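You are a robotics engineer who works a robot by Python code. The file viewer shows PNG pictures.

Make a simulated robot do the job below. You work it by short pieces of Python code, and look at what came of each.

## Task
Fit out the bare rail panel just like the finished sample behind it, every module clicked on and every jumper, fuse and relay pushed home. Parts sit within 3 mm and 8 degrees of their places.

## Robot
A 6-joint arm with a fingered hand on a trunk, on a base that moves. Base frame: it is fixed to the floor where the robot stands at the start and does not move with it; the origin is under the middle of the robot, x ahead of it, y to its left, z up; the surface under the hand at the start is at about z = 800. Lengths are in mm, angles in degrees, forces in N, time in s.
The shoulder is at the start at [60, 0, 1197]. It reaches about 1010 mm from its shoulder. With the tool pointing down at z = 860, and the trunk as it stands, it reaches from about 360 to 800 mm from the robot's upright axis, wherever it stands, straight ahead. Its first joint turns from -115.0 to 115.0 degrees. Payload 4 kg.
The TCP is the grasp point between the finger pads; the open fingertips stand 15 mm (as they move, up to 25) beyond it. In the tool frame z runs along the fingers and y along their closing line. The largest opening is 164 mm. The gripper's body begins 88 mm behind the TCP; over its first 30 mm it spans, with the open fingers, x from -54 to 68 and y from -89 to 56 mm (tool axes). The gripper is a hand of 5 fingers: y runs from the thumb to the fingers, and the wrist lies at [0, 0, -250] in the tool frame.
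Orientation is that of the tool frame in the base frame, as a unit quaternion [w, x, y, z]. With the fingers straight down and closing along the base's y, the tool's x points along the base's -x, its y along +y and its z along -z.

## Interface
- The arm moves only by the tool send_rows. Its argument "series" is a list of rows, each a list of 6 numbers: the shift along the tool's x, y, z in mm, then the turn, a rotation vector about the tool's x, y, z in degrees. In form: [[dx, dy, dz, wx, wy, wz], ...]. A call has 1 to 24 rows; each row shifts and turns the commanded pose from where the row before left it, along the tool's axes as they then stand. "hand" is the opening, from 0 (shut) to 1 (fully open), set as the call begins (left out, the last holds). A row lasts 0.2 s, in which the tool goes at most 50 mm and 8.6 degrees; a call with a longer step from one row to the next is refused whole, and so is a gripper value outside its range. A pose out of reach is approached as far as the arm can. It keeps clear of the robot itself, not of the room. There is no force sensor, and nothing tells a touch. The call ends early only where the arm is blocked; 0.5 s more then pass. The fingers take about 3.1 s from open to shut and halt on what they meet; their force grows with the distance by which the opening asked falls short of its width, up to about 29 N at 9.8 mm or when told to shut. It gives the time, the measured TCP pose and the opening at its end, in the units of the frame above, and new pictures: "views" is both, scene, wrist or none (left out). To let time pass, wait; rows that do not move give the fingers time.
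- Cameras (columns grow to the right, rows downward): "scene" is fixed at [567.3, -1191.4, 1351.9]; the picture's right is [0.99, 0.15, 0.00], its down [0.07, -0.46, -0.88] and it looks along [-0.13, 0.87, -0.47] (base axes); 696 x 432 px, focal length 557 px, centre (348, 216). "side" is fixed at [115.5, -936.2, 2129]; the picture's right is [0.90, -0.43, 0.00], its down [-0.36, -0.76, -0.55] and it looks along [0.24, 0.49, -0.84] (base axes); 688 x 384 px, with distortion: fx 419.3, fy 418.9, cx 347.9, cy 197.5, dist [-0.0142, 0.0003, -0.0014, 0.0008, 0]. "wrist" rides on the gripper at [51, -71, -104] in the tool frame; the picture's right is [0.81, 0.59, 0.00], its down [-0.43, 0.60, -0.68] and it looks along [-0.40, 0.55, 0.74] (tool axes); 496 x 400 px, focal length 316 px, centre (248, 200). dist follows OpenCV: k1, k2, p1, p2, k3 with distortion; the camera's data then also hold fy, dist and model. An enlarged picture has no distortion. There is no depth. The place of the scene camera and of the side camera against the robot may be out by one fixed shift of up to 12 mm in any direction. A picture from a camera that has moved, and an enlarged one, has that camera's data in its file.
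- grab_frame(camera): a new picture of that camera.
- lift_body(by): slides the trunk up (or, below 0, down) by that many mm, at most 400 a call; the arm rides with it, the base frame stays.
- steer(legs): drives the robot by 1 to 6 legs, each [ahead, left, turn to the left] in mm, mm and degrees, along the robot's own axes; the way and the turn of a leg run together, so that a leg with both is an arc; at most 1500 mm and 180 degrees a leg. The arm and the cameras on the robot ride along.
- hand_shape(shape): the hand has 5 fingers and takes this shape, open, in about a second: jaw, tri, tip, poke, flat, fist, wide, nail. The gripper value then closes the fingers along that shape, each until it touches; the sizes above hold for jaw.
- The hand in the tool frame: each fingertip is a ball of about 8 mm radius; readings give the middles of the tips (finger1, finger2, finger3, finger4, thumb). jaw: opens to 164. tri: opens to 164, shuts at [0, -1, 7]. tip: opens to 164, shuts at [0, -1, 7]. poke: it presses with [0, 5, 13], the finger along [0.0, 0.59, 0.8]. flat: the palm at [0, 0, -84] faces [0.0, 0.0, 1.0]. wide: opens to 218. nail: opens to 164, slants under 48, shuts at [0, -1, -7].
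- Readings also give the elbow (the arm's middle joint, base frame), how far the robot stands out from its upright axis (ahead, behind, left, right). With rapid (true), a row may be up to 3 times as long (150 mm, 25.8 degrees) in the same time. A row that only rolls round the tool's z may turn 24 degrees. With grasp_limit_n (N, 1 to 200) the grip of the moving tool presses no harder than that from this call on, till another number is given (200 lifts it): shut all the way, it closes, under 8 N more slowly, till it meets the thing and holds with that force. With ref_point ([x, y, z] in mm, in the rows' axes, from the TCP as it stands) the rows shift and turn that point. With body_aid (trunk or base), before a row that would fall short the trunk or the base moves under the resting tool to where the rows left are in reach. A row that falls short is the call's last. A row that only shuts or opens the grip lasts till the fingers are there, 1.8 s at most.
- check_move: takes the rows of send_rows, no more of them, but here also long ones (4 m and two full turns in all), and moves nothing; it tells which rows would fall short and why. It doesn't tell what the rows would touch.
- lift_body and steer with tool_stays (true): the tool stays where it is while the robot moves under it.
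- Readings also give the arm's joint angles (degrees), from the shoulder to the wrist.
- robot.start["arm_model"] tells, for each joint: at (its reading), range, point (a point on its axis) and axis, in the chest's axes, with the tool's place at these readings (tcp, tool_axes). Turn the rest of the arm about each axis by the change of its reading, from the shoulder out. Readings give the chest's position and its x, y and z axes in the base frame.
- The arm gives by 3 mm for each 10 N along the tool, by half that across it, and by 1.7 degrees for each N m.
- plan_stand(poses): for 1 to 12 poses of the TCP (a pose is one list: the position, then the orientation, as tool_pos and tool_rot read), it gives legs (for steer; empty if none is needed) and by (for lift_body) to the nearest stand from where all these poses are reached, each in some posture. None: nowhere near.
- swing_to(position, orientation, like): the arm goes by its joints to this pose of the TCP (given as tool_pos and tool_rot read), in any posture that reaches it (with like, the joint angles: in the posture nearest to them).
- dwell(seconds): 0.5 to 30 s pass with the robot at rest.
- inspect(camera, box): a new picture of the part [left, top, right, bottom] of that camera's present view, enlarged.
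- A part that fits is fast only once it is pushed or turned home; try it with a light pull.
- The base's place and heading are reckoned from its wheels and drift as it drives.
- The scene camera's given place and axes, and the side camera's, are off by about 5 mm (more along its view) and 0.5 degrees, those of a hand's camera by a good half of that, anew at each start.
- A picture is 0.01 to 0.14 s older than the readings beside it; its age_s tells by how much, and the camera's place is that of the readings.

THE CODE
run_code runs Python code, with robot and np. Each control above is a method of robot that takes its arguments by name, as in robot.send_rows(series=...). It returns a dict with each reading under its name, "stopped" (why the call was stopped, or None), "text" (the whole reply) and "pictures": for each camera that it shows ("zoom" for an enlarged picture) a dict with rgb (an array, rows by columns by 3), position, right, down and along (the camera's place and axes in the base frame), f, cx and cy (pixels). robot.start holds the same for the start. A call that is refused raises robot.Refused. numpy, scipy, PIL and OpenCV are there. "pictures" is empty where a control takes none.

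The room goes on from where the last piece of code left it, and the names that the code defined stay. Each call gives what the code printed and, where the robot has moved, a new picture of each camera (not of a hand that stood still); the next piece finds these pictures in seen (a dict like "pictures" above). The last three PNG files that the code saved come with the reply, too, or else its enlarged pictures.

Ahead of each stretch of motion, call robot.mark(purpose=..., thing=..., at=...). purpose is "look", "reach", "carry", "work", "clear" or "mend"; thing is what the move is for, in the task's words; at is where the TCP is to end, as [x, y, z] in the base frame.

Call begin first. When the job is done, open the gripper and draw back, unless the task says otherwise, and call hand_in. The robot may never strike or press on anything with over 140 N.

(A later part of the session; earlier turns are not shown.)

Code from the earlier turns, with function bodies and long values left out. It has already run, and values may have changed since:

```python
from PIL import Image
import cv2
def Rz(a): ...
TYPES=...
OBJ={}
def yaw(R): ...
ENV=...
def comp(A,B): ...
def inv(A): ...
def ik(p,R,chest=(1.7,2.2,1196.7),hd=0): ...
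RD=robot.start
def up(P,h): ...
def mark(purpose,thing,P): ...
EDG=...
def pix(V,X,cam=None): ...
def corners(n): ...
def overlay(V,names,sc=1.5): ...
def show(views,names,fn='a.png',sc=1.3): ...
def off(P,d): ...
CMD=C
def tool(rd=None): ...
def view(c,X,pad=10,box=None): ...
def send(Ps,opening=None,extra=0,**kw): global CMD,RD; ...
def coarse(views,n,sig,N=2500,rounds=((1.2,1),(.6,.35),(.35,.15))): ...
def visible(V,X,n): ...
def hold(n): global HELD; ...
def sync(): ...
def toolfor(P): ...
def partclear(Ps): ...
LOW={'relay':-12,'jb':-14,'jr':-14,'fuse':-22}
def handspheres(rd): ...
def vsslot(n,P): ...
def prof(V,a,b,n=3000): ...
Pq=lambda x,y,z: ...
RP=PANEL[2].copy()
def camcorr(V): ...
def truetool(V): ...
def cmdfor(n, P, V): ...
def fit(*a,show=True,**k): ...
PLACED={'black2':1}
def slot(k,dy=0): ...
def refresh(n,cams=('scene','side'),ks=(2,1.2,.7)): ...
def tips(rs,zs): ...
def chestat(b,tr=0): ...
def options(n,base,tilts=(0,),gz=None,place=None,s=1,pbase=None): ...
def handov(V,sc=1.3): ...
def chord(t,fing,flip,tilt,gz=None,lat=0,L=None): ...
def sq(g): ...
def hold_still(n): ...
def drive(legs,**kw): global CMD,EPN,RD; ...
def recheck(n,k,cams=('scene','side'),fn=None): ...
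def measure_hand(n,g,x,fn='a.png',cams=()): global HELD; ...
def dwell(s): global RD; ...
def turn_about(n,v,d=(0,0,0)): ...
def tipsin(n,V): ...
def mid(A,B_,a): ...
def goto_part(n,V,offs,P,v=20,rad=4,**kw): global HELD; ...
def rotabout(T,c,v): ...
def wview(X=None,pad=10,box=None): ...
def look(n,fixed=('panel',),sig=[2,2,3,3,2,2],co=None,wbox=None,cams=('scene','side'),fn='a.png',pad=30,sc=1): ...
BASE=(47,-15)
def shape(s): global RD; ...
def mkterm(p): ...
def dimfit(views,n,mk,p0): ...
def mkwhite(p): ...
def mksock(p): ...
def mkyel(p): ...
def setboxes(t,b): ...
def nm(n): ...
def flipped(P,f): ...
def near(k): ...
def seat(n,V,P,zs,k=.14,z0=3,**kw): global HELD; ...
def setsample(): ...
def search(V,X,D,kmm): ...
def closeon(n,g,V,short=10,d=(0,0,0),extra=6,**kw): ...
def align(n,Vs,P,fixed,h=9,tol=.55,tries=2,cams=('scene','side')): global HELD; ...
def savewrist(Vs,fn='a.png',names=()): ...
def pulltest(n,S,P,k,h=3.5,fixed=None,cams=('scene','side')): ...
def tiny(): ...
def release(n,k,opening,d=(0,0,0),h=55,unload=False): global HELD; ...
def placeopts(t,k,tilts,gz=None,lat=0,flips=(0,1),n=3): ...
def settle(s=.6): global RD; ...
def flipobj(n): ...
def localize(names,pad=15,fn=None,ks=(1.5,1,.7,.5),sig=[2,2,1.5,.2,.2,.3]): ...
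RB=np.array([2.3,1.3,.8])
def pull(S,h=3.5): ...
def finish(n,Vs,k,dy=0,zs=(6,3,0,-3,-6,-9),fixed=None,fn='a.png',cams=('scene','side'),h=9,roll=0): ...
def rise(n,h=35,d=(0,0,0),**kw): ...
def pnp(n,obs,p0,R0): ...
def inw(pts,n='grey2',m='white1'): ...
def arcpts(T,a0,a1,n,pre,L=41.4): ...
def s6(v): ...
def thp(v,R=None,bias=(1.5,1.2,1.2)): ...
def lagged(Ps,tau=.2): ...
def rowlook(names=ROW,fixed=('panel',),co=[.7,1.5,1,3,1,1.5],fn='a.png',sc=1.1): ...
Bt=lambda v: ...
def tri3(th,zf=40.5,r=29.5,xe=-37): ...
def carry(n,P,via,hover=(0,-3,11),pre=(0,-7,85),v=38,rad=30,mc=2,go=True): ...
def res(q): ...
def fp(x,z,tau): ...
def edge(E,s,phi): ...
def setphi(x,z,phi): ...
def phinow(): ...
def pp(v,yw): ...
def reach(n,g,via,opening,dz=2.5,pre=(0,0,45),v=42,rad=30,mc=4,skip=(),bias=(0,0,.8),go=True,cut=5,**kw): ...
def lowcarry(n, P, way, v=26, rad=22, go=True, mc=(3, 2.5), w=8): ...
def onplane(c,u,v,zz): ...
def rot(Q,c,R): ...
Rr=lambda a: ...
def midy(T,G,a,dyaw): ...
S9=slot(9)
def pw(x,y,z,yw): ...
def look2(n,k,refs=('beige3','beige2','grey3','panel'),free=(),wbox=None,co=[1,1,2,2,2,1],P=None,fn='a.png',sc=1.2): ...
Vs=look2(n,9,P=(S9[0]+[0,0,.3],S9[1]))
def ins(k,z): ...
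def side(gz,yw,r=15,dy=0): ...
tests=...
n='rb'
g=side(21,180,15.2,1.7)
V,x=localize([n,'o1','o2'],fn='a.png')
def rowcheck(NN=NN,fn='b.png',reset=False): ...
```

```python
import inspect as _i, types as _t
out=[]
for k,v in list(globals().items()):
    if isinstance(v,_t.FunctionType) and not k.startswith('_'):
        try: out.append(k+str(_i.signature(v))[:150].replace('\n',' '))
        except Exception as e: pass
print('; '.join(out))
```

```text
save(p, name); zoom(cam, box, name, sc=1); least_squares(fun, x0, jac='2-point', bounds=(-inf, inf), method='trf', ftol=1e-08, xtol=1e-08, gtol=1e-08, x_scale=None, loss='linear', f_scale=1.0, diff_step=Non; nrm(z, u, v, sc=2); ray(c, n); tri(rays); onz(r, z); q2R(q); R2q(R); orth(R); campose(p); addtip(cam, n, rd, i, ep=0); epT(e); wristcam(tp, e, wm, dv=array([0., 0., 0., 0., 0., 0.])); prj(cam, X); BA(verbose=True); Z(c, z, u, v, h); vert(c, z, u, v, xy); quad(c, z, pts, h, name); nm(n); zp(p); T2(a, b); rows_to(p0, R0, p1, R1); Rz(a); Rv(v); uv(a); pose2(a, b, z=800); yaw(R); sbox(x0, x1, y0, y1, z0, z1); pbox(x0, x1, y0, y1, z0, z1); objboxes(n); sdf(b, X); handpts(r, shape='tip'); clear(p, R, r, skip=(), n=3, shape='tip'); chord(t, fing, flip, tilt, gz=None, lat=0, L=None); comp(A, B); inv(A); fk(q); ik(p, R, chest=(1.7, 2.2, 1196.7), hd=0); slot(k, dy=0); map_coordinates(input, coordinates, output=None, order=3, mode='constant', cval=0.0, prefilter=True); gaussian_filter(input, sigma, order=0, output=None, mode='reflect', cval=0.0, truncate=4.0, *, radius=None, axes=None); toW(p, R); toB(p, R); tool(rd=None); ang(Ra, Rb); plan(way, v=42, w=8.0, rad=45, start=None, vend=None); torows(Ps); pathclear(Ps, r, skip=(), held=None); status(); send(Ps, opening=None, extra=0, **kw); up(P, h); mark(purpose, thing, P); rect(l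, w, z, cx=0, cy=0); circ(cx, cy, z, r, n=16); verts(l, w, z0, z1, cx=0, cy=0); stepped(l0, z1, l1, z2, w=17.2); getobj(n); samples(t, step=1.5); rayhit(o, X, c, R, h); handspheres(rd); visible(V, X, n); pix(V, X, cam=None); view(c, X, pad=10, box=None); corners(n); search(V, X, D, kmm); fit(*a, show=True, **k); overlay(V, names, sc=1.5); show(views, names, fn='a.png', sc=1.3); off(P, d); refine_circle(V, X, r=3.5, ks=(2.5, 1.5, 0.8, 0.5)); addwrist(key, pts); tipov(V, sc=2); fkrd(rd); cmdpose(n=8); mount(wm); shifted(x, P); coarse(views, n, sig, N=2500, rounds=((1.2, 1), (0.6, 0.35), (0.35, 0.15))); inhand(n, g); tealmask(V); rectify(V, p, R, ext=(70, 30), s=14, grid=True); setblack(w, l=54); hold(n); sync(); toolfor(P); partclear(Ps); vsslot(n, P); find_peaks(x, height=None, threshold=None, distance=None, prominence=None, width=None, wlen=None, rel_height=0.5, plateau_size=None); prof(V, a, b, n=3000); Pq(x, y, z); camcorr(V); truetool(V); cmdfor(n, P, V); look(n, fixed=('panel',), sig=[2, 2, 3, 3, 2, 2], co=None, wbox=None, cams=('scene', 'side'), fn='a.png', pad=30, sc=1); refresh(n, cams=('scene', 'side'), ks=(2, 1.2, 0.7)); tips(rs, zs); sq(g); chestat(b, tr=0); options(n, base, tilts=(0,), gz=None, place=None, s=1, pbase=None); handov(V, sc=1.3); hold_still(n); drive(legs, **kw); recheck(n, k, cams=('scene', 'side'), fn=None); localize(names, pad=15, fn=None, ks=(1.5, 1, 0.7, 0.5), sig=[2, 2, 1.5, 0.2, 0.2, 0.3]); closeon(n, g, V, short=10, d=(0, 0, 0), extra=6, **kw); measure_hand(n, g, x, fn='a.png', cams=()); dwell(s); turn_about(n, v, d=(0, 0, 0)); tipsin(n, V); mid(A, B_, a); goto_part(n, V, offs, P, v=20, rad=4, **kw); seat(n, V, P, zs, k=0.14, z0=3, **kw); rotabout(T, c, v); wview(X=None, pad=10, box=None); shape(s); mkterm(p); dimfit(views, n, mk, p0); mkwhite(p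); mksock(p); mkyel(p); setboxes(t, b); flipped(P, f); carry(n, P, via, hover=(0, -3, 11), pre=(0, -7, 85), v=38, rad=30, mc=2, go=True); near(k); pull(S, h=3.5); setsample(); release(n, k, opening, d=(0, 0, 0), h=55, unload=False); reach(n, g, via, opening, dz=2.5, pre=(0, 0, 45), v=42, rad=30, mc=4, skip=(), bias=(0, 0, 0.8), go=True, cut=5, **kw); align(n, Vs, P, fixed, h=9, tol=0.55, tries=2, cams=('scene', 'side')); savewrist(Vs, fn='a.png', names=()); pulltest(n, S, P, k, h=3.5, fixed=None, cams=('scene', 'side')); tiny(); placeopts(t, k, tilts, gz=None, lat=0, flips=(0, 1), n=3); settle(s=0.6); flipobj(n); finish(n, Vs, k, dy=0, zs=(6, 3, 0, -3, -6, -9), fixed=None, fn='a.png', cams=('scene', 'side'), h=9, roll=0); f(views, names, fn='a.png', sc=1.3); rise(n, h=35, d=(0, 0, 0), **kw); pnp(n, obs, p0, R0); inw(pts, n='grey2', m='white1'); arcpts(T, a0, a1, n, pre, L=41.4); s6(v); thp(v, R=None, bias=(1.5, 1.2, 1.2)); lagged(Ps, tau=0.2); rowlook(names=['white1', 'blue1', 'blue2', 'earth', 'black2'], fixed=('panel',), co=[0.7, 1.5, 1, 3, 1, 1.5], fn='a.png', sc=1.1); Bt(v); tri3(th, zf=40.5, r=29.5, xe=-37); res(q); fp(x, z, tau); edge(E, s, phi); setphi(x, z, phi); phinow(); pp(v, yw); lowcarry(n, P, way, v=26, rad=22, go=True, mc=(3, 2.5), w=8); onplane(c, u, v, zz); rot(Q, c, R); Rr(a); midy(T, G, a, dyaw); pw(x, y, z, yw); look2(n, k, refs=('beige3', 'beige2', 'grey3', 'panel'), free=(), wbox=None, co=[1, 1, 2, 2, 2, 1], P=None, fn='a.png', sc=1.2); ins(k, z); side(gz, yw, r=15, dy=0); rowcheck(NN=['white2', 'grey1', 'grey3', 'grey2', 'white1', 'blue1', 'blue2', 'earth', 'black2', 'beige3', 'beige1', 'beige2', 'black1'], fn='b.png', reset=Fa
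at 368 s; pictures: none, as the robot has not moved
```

```python
print(g); print(OBJ['rb'],TYPES['relay'],LOW, list(OBJ), list(ENV), TYPES.keys())
print(OBJ['beige1'], slot(12))
W=robot.grab_frame(camera='wrist')['pictures']['wrist']; S_=robot.grab_frame(camera='scene')['pictures']['scene']
Image.fromarray(cv2.resize(W['rgb'],None,fx=2,fy=2,interpolation=cv2.INTER_CUBIC)).save('a.png'); Image.fromarray(cv2.resize(S_['rgb'],None,fx=1.8,fy=1.8,interpolation=cv2.INTER_CUBIC)).save('b.png')
```

```text
(array([-0. , -1.7, 28. ]), array([[ 1., -0.,  0.],
       [-0., -1.,  0.],
       [ 0.,  0., -1.]]), 15.2, 0)
['relay', array([ 337.07, -639.74,  825.67]), array([[ 1.  ,  0.05, -0.  ],
       [-0.05,  1.  , -0.  ],
       [ 0.  ,  0.  ,  1.  ]])] {'boxes': [(30, 15, 0, 28)], 'L': 30, 'gz': 21, 'top': 28} {'relay': -12, 'jb': -14, 'jr': -14, 'fuse': -22} ['blue1', 'blue2', 'grey1', 'grey2', 'grey3', 'beige1', 'beige2', 'beige3', 'black1', 'black2', 'earth', 'white1', 'white2', 'yel', 'o1', 'rb', 'o2', 'jb', 'jr', 'fg', 'fr'] ['table', 'wall', 'post', 'post2', 'spanel', 'smods', 'sign', 'sstand', 'panel', 'rail', 'stopF', 'stopN', 'tray'] dict_keys(['term', 'black', 'white', 'sock', 'yel', 'relay', 'jb', 'jr', 'fuse'])
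['sock', array([ 321.83, -399.7 ,  809.61]), array([[ 1.  ,  0.06,  0.  ],
       [-0.06,  1.  , -0.01],
       [-0.  ,  0.01,  1.  ]])] (array([ 321.98, -399.45,  809.4 ]), array([[ 1.  ,  0.06,  0.  ],
       [-0.06,  1.  , -0.  ],
       [-0.  ,  0.  ,  1.  ]]))
at 368 s; pictures: a.png, b.png
```

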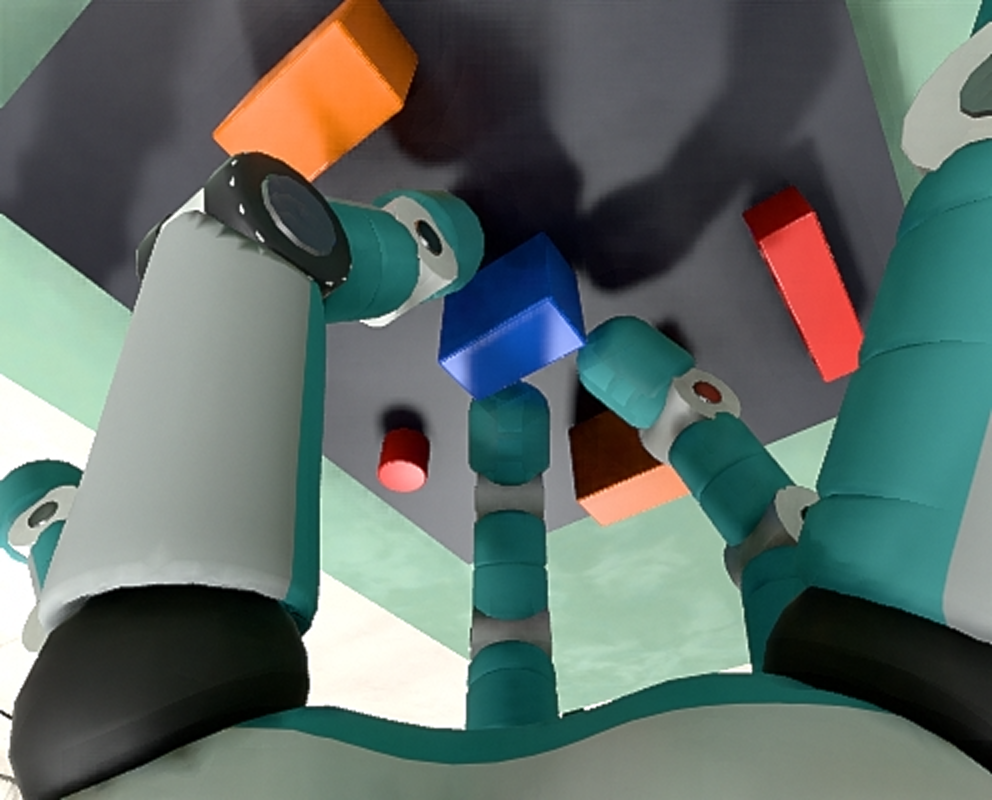

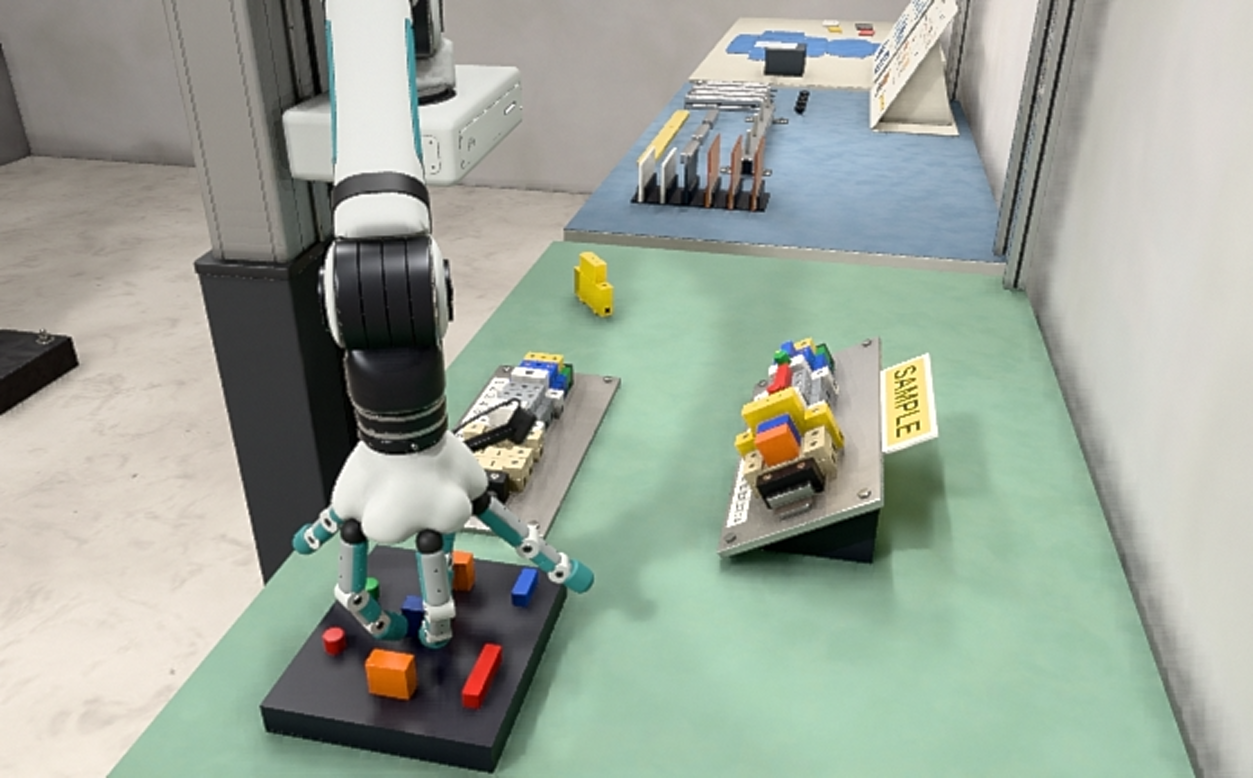

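```python
mark('reach',nm('rb'),comp(OBJ['rb'][1:],g[:2]))
closeon('rb',g,V,short=14,extra=4,grasp_limit_n=20)
print(RD['fingertips'])
Vs=measure_hand('rb',g,x,'a.png',cams=('scene',))
print(OBJ['rb'])
```

```text
corr [-0.66 -2.68 -1.51]
1 rows; t 368.8 cmd [ 334.66 -645.08  854.16] meas-cmd [0.94 2.88 0.74] [0.04 0.08 0.12] w 32.7 tips r [24.89 24.5  24.  ] z [6.9 6.8 6.4] q [70, 62, 66, 0, 51, 22] trunk 1197.5
5 rows; t 371.0 cmd [ 334.66 -645.08  854.16] meas-cmd [0.84 3.38 0.44] [0.16 0.19 0.12] w 14.8 tips r [12.85 13.79 14.01] z [6.1 6.5 6.3] q [70, 62, 66, 0, 51, 22] trunk 1197.5
[[100.0, -32.2, 0.9], [6.8, 10.9, 6.1], [-8.7, 10.7, 6.5], [-100.1, -32.0, 0.9], [-0.4, -14.0, 6.3]]
 resid [(wrist, rb, 77, 0.09), (scene, rb, 61, 0.28)]
  in hand vs plan: shift [-0.79  0.    0.24] turn [-1.53  1.51 -1.38]
['relay', array([ 335.68, -640.21,  825.92]), array([[ 1.  ,  0.08,  0.03],
       [-0.08,  1.  ,  0.02],
       [-0.03, -0.03,  1.  ]])]
at 371 s; pictures: scene, wrist, side, a.png
```

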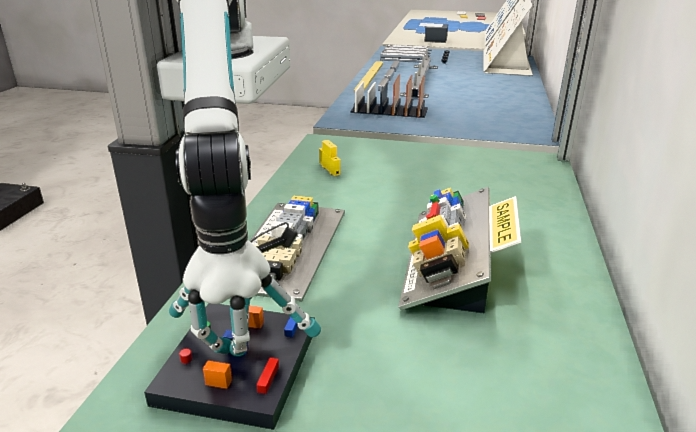

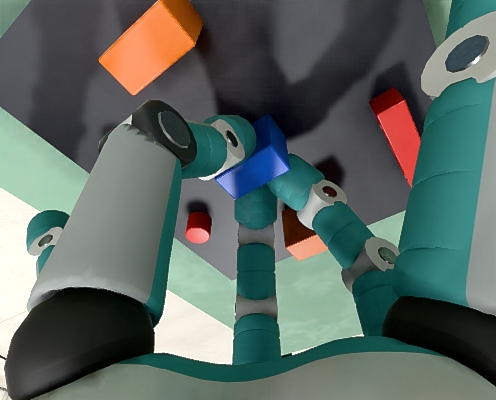

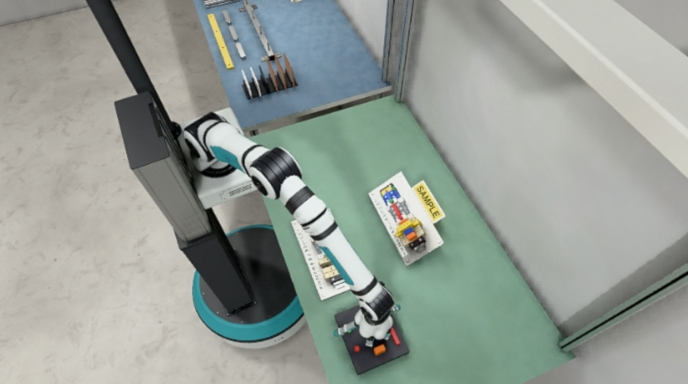

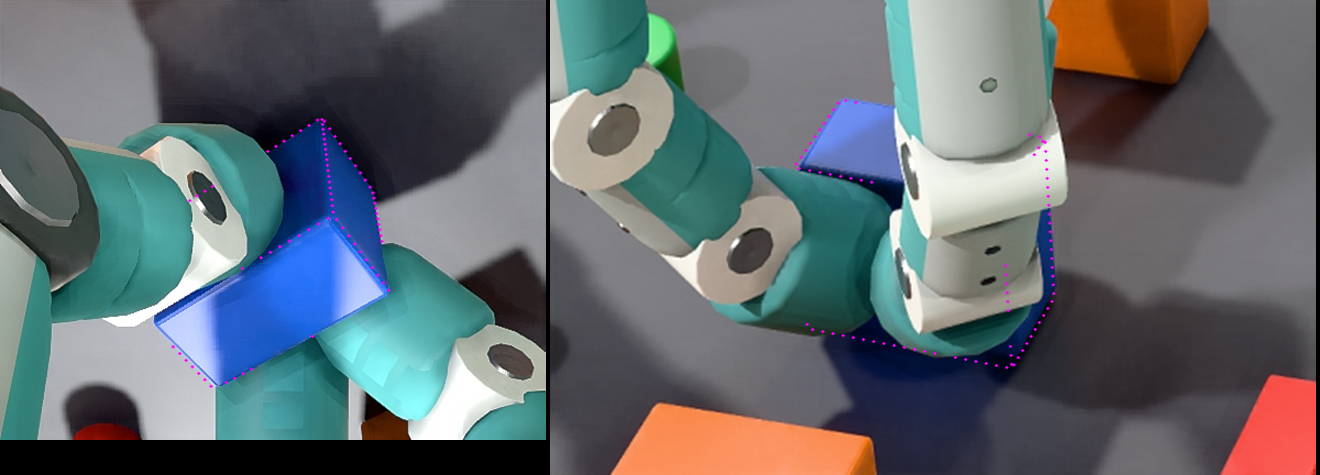

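```python
n='rb'; T=tool(); mark('carry',nm(n),off(toolfor(ins(12,30)),-RB))
send([T]+[up(T,h) for h in (3,8,15,25,40,52,56)]); settle(.5); sync()
Vs=measure_hand(n,g,x,'a.png',cams=('scene','side'))
X=np.vstack([corners(n),corners(n)-[0,0,22]]); Vp=view('scene',X,5); Vq=view('side',X,5)
Image.fromarray(np.hstack([cv2.resize(Vp['rgb'],(int(Vp['rgb'].shape[1]*700/Vp['rgb'].shape[0]),700)),cv2.resize(Vq['rgb'],(int(Vq['rgb'].shape[1]*700/Vq['rgb'].shape[0]),700))])).save('b.png'); print(Vp['rgb'].shape,OBJ[n])
```

```text
7 rows; t 372.9 cmd [ 334.66 -645.08  910.16] meas-cmd [1.04 2.38 1.14] [0.04 0.08 0.12] w 14.9 tips r [12.85 13.79 15.1 ] z [6.1 6.5 5.6] q [70, 56, 68, 0, 55, 22] trunk 1197.5
 resid [(wrist, rb, 69, 0.1), (scene, rb, 62, 0.26)]
  in hand vs plan: shift [-0.64  0.52  0.9 ] turn [-1.86  0.71 -0.79]
(432, 696, 3) ['relay', array([ 336.15, -639.85,  882.58]), array([[ 1.  ,  0.07,  0.01],
       [-0.07,  1.  ,  0.03],
       [-0.01, -0.03,  1.  ]])]
at 373 s; pictures: scene, wrist, side
```

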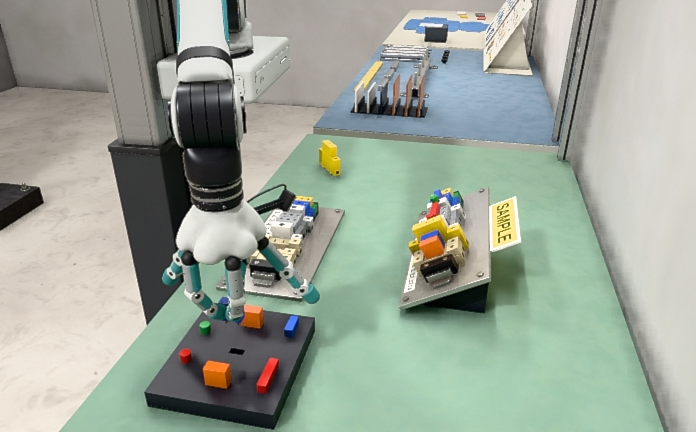

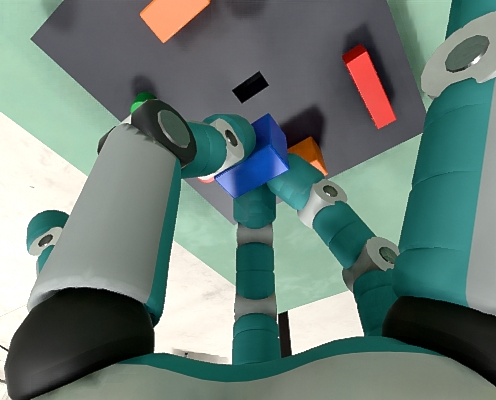

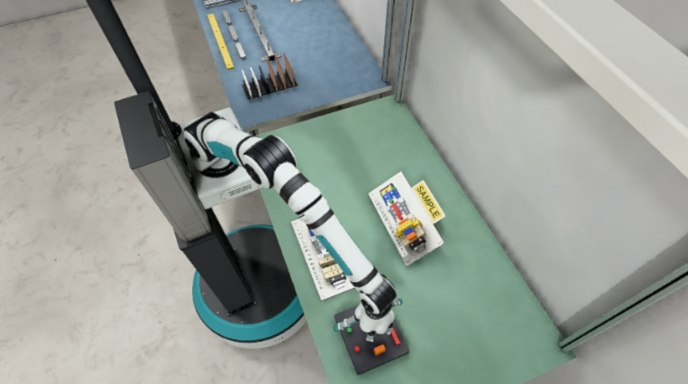

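```python
import os; print(os.getcwd())
Image.fromarray(cv2.resize(overlay(Vp,[n],1.0),None,fx=1.8,fy=1.8,interpolation=cv2.INTER_CUBIC)).save('c.png')
Image.fromarray(cv2.resize(Vp['rgb'],None,fx=1.8,fy=1.8,interpolation=cv2.INTER_CUBIC)).save('d.png')
```

```text
/workdir/runs/start0
at 373 s; pictures: c.png, d.png
```

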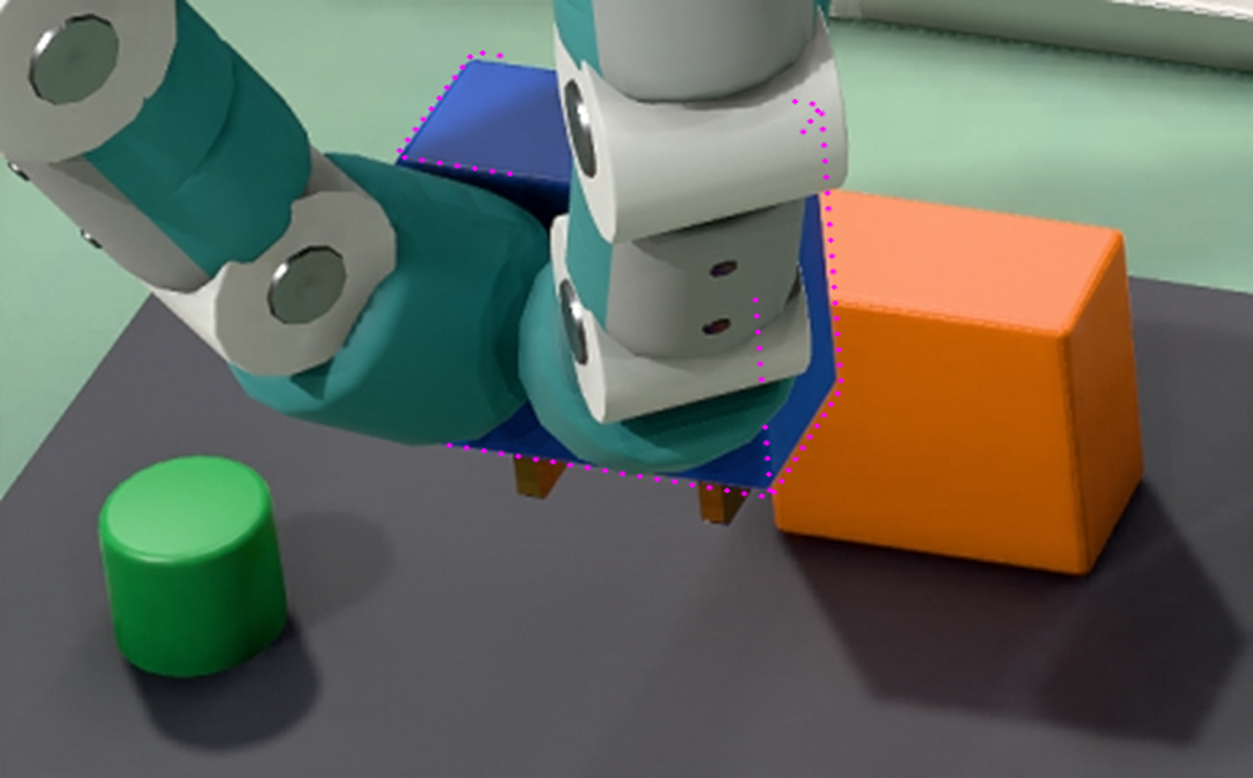

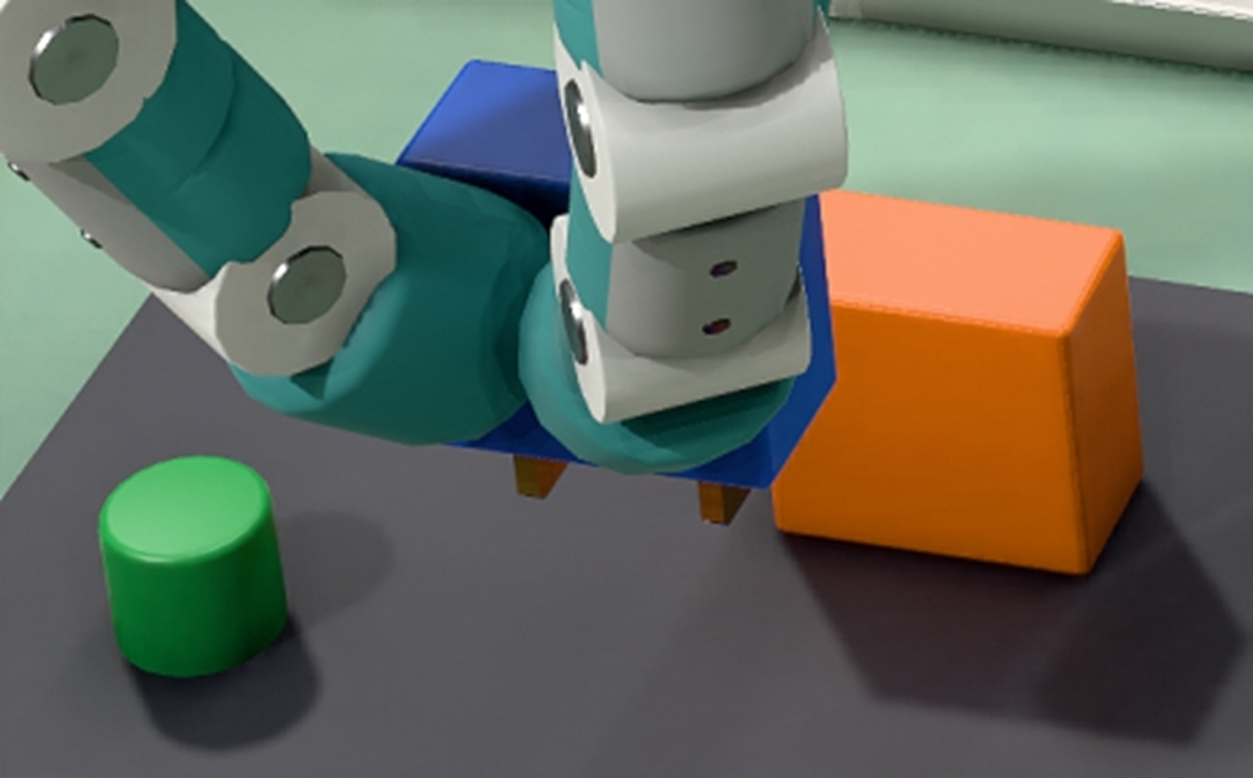

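```python
LOW['relay']=-8.5; print(TYPES['sock'])
P=(OBJ['beige1'][1]+OBJ['beige1'][2]@[0,0,30],RP.copy()); print(P[0],ins(12,30)[0])
lowcarry(n,P,[(331,-560,888,-3.5),('r',0,-4,45),('r',0,0,13)],v=34,rad=22,go=False)
```

```text
{'boxes': [(78, 17.2, 7, 30), (78, 17.2, 30, 34)], 'L': 78, 'gz': 27, 'top': 34}
[ 321.84 -400.02  839.61] [ 321.98 -399.45  839.4 ]
11 hand [(21.4, 'beige2', 'f3t', 23), (21.8, 'beige1', 'f3t', 23), (24.7, 'white2', 'tht', 23), (44.8, 'o1', 'f3t', 5)] part [(1.0, 'beige1', 24), (3.6, 'beige2', 22), (21.1, 'beige3', 24), (21.7, 'black1', 19)] q5 [55, 45, 33, 29] q6 [23, 23, 27, 28] ikerr 0.0
at 373 s; pictures: none, as the robot has not moved
```

```python
lowcarry(n,P,[(331,-560,890,-3.5),('r',0,2,50),('r',0,0,30),('r',0,0,13)],v=32,rad=20,mc=(3,.5))
Vs=look2(n,12,refs=('beige1','beige2','beige3','white2','black1','panel'),co=[1.5,1.5,1.5,1.5,1,1],fn='r1.png'); vsslot(n,P)
```

```text
12 hand [(21.4, 'beige2', 'f3t', 25), (21.8, 'beige1', 'f3t', 25), (24.6, 'white2', 'tht', 25), (46.2, 'o1', 'tht', 3)] part [(1.0, 'beige1', 26), (3.9, 'beige2', 25), (21.0, 'beige3', 26), (22.5, 'black1', 23)] q5 [55, 46, 35, 29] q6 [23, 23, 27, 28] ikerr 0.0
11 rows; t 376.0 cmd [ 319.99 -403.76  878.84] meas-cmd [-0.19  3.76  2.26] [ 0.12  0.09 -0.18] w 14.7 tips r [13.28 13.79 15.1 ] z [5.3 6.5 5.6] q [62, 33, 119, 3, 29, 27] trunk 1197.2
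  true-cmd [ 1.75  4.    2.93  0.04 -0.08 -0.02]
   rb vs place [-0.69  3.01 14.6 ] [-0.14  0.39 -0.16]
at 376 s; pictures: scene, wrist, side, r1.png
```

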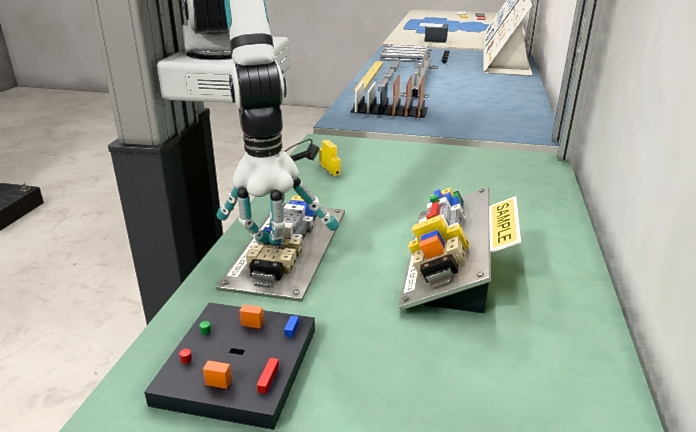

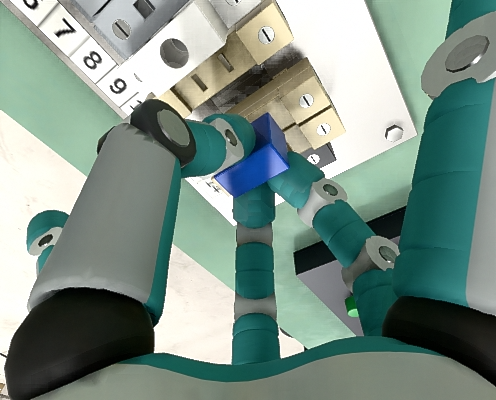

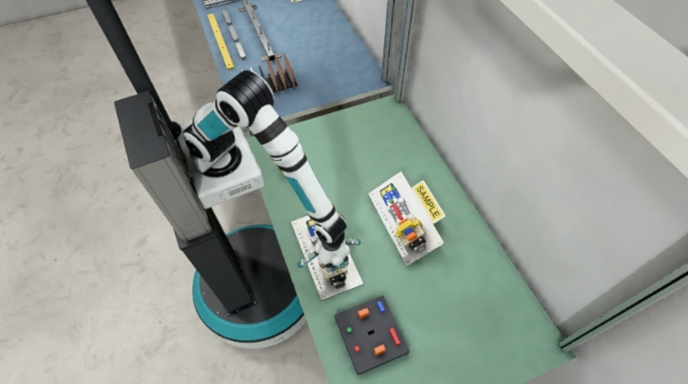

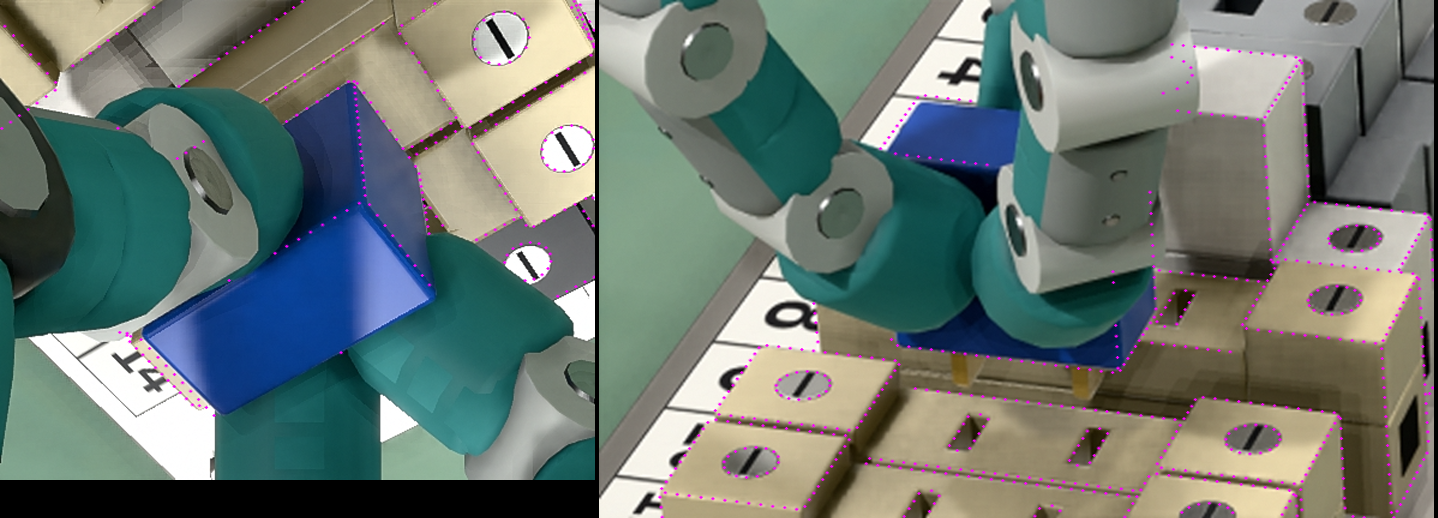

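```python
mark('work',nm(n),toolfor(P))
S=cmdfor(n,P,Vs[0]); HELD=(n,comp(inv(S),P)); T=tool(); send([T,((T[0]+S[0]+[0,0,10.5])/2,S[1]),up(S,10.5)]); OBJ[n][1:]=up(P,10.5)
Vs=look2(n,12,refs=('beige1','beige2','beige3','white2','black1','panel'),co=[1,1,1,1,1,1],fn=None); vsslot(n,P)
def ovl(V,polys,sc=1.8,fn=None):
    im=cv2.resize(V['rgb'],None,fx=sc,fy=sc,interpolation=cv2.INTER_CUBIC)
    for X,col in polys:
        for u in (pix(V,np.array(X))+.5)*sc-.5: cv2.circle(im,(int(u[0]*16),int(u[1]*16)),26,col,-1,cv2.LINE_AA,4)
    if fn: Image.fromarray(im).save(fn)
    return im
def loc(n,pts): return OBJ[n][1]+np.array(pts,float)@OBJ[n][2].T
pins=[(s*8+a*1.2,b*4,-8) for s in(-1,1) for a in(-1,1) for b in(-1,1)]; slots=[(s*8+a*1.35,b*4.45,30) for s in(-1,1) for a in(-1,1) for b in(-1,1)]
Vp=view('scene',np.vstack([loc(n,pins),loc('beige1',slots)]),10); Vp['cam']=Vs[2]['cam']
ovl(Vp,[(loc(n,pins),(255,0,255)),(loc('beige1',slots),(0,255,255)),(loc('beige2',slots),(0,255,255))],fn='r2.png');
```

```text
2 rows; t 377.2 cmd [ 320.29 -406.87  874.74] meas-cmd [-0.19  1.87  1.26] [-0.01  0.03 -0.24] w 14.4 tips r [13.28 12.87 15.1 ] z [5.3 6.  5.6] q [62, 34, 118, 4, 28, 26] trunk 1197.2
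  true-cmd [ 2.43  2.98  2.13  0.07 -0.16 -0.19]
   rb vs place [ 0.69 -0.78  9.68] [ 0.36  0.   -0.49]
at 377 s; pictures: scene, wrist, side, r2.png
```

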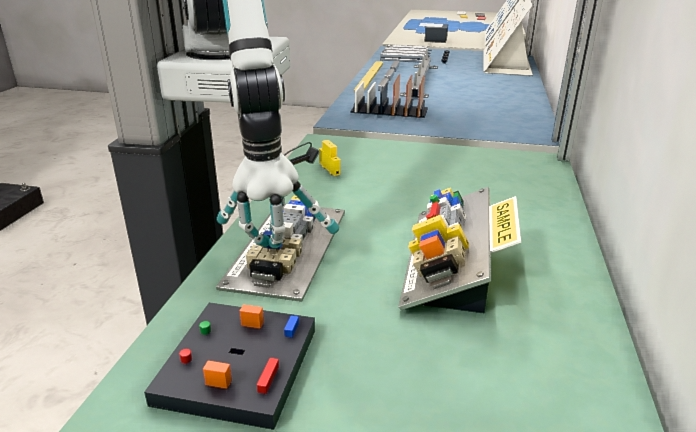

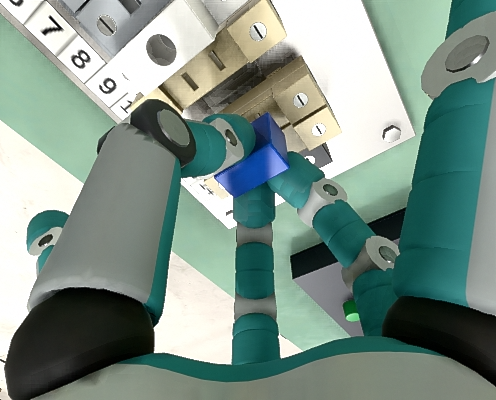

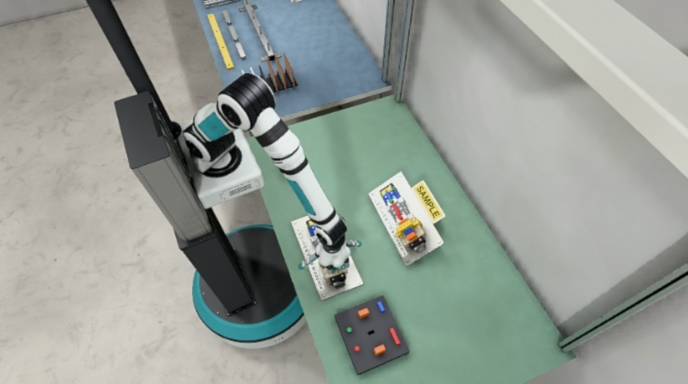

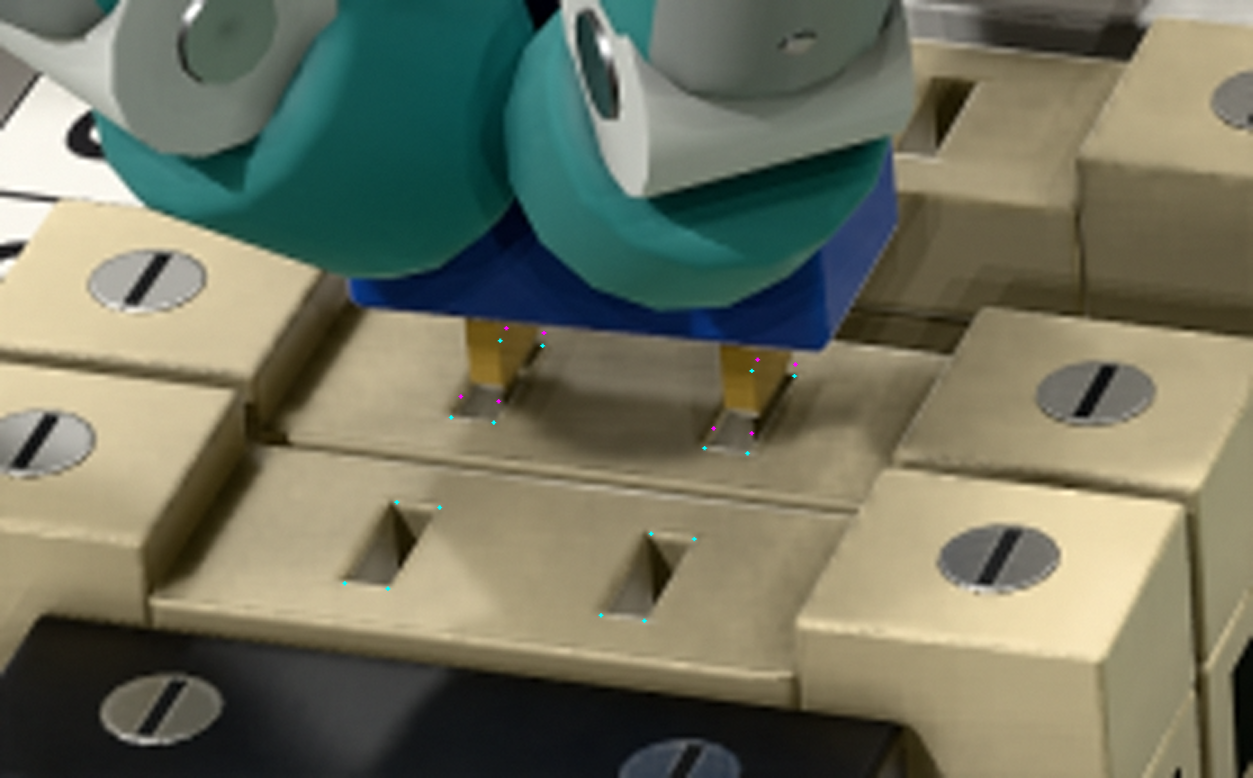

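```python
S=cmdfor(n,off(P,RP@[0.1,-.2,0]),Vs[0]); HELD=(n,comp(inv(S),P)); T=tool(); send([T,up(S,9.8),up(S,8.5),up(S,7),up(S,5.5)]); OBJ[n][1:]=up(P,5.5)
REF=('beige1','beige2','beige3','white2','black1','panel')
Vs=look2(n,12,refs=REF,co=[1,1,2,1.5,1,1],fn=None); vsslot(n,P)
pins=[(s*8+a*1.,b*3,-8) for s in(-1,1) for a in(-1,1) for b in(-1,1)]
Vp=view('scene',np.vstack([loc(n,pins),loc('beige1',slots)]),10); Vp['cam']=Vs[2]['cam']
ovl(Vp,[(loc(n,pins),(255,0,255)),(loc('beige1',slots),(0,255,255)),(loc('beige2',slots),(0,255,255))],fn='r1.png');
```

```text
4 rows; t 378.2 cmd [ 319.75 -406.09  870.58] meas-cmd [ 1.55  2.09 -0.18] [ 0.    0.01 -0.27] w 14.8 tips r [13.28 12.87 15.1 ] z [5.3 6.  5.6] q [62, 34, 118, 3, 27, 26] trunk 1197.2
  true-cmd [ 2.77  3.07  0.8   0.02 -0.17 -0.13]
   rb vs place [ 0.09 -0.15  4.16] [-0.36  0.46 -0.07]
at 378 s; pictures: scene, wrist, side, r1.png
```

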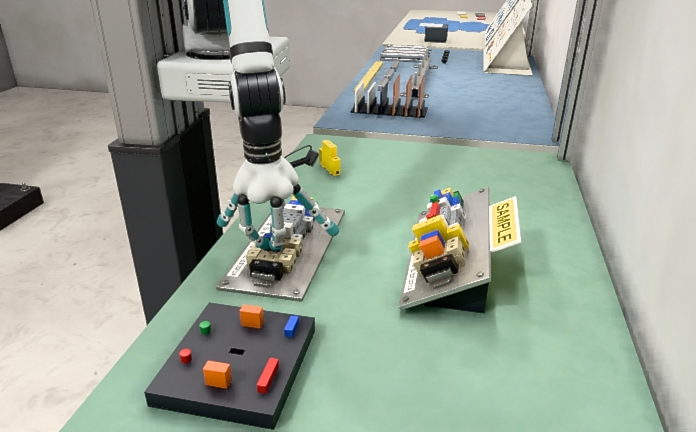

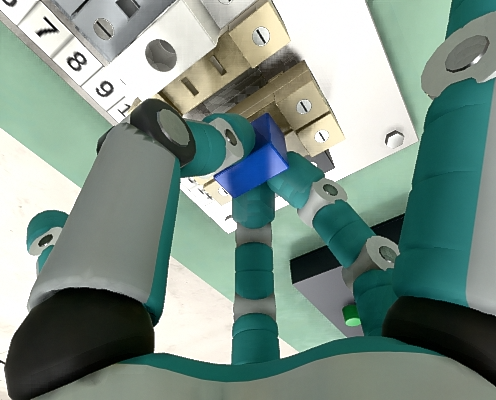

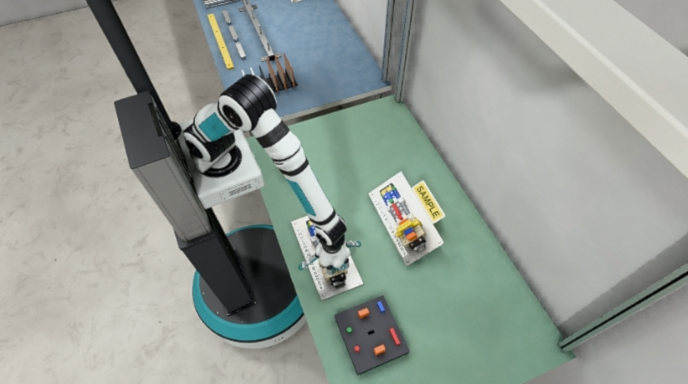

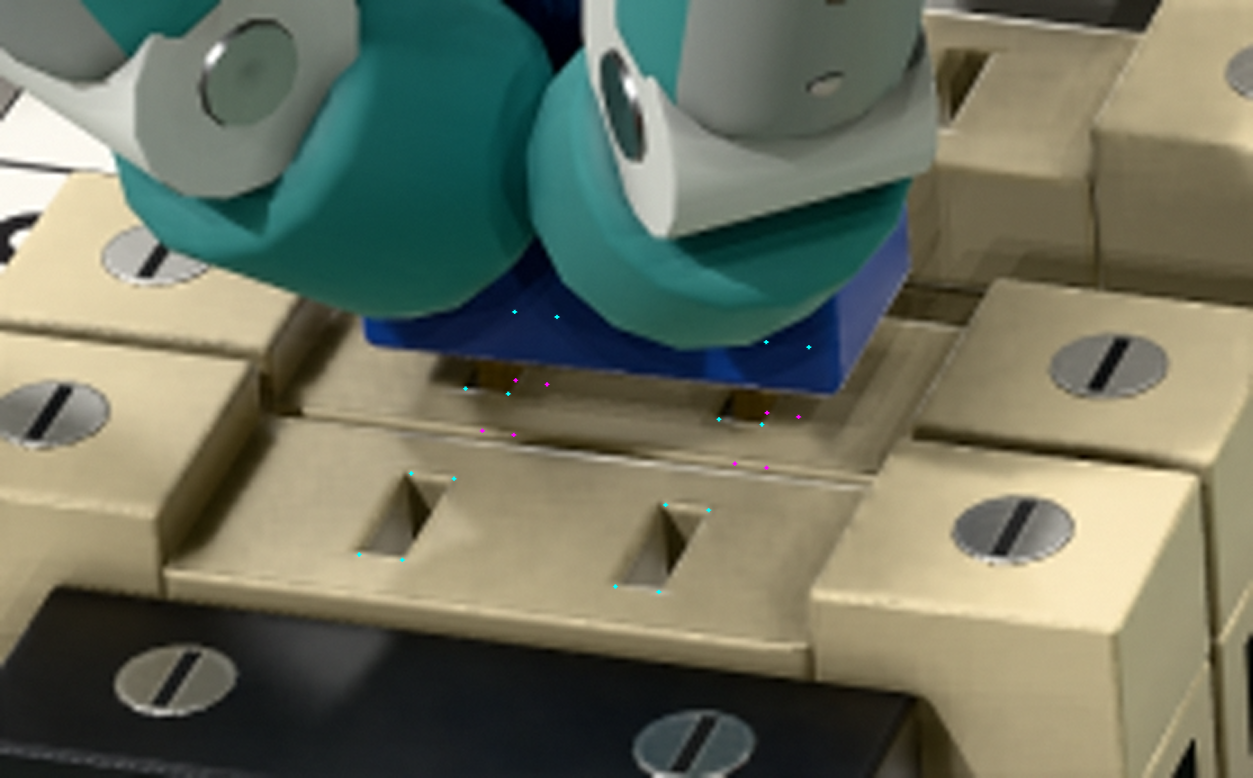

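```python
send([tool()]+[up(S,z) for z in (3,0,-3,-6)]); OBJ[n][1:]=up(P,0.5)
Vs=look2(n,12,refs=REF,co=[1,1,2,1.5,1,1],fn='r1.png'); vsslot(n,P); print(RD['fingertips'])
```

```text
4 rows; t 379.3 cmd [ 319.75 -406.09  859.08] meas-cmd [0.55 1.69 5.82] [ 0.    0.01 -0.27] w 15.2 tips r [13.28 12.87 15.1 ] z [5.3 6.  5.6] q [62, 35, 118, 3, 27, 26] trunk 1196.3
  true-cmd [ 2.9   1.96  6.88 -0.02 -0.18 -0.23]
   rb vs place [ 0.3  -0.84 -0.58] [0.92 0.29 0.21]
[[100.0, -32.2, 0.9], [8.5, 10.2, 5.3], [-8.1, 10.0, 6.0], [-100.1, -32.0, 0.9], [-0.2, -15.1, 5.6]]
at 379 s; pictures: scene, wrist, side, r1.png
```

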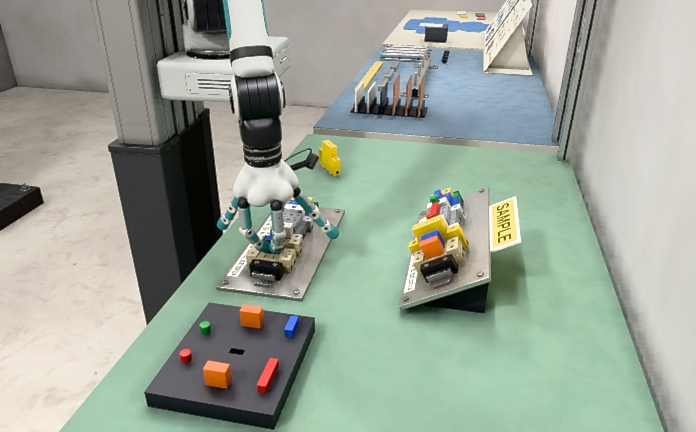

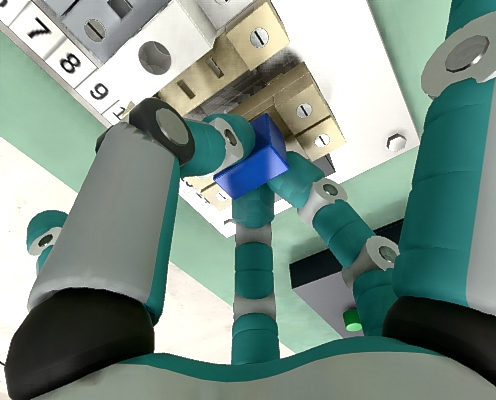

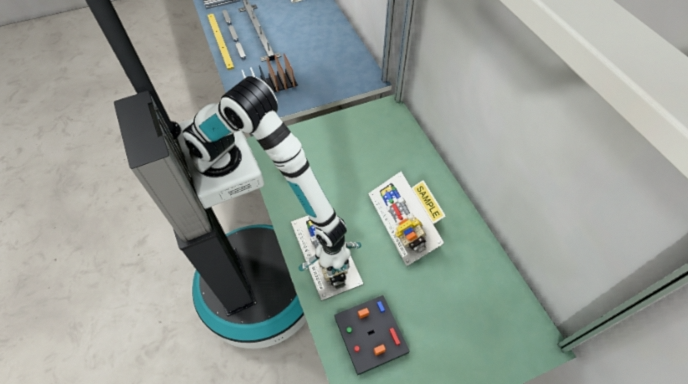

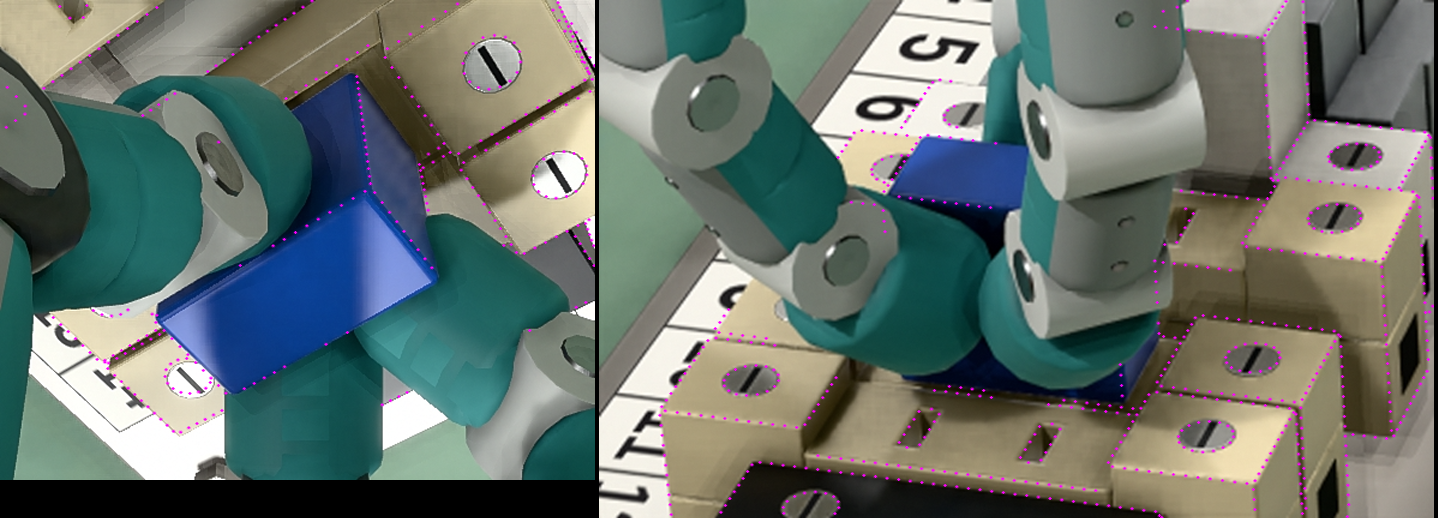

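```python
pull(S,2.5); OBJ[n][1:]=up(P,0.5)
Vs=look2(n,12,refs=REF,co=[1,1,2,1.5,1,1],fn='r1.png'); vsslot(n,P); print(RD['fingertips'])
```

```text
2 rows; t 379.9 cmd [ 319.75 -406.09  867.58] meas-cmd [ 1.75  1.59 -1.08] [ 0.12  0.01 -0.27] w 15.2 tips r [13.28 13.33 15.1 ] z [5.3 5.8 5.6] q [62, 35, 118, 3, 27, 26] trunk 1196.1
  true-cmd [ 2.96  2.04  0.01  0.08 -0.17 -0.16]
   rb vs place [ 0.15 -0.87 -0.02] [ 0.82  0.64 -0.14]
[[100.0, -32.2, 0.9], [8.5, 10.2, 5.3], [-8.7, 10.1, 5.8], [-100.1, -32.0, 0.9], [-0.2, -15.1, 5.6]]
at 380 s; pictures: scene, wrist, side, r1.png
```

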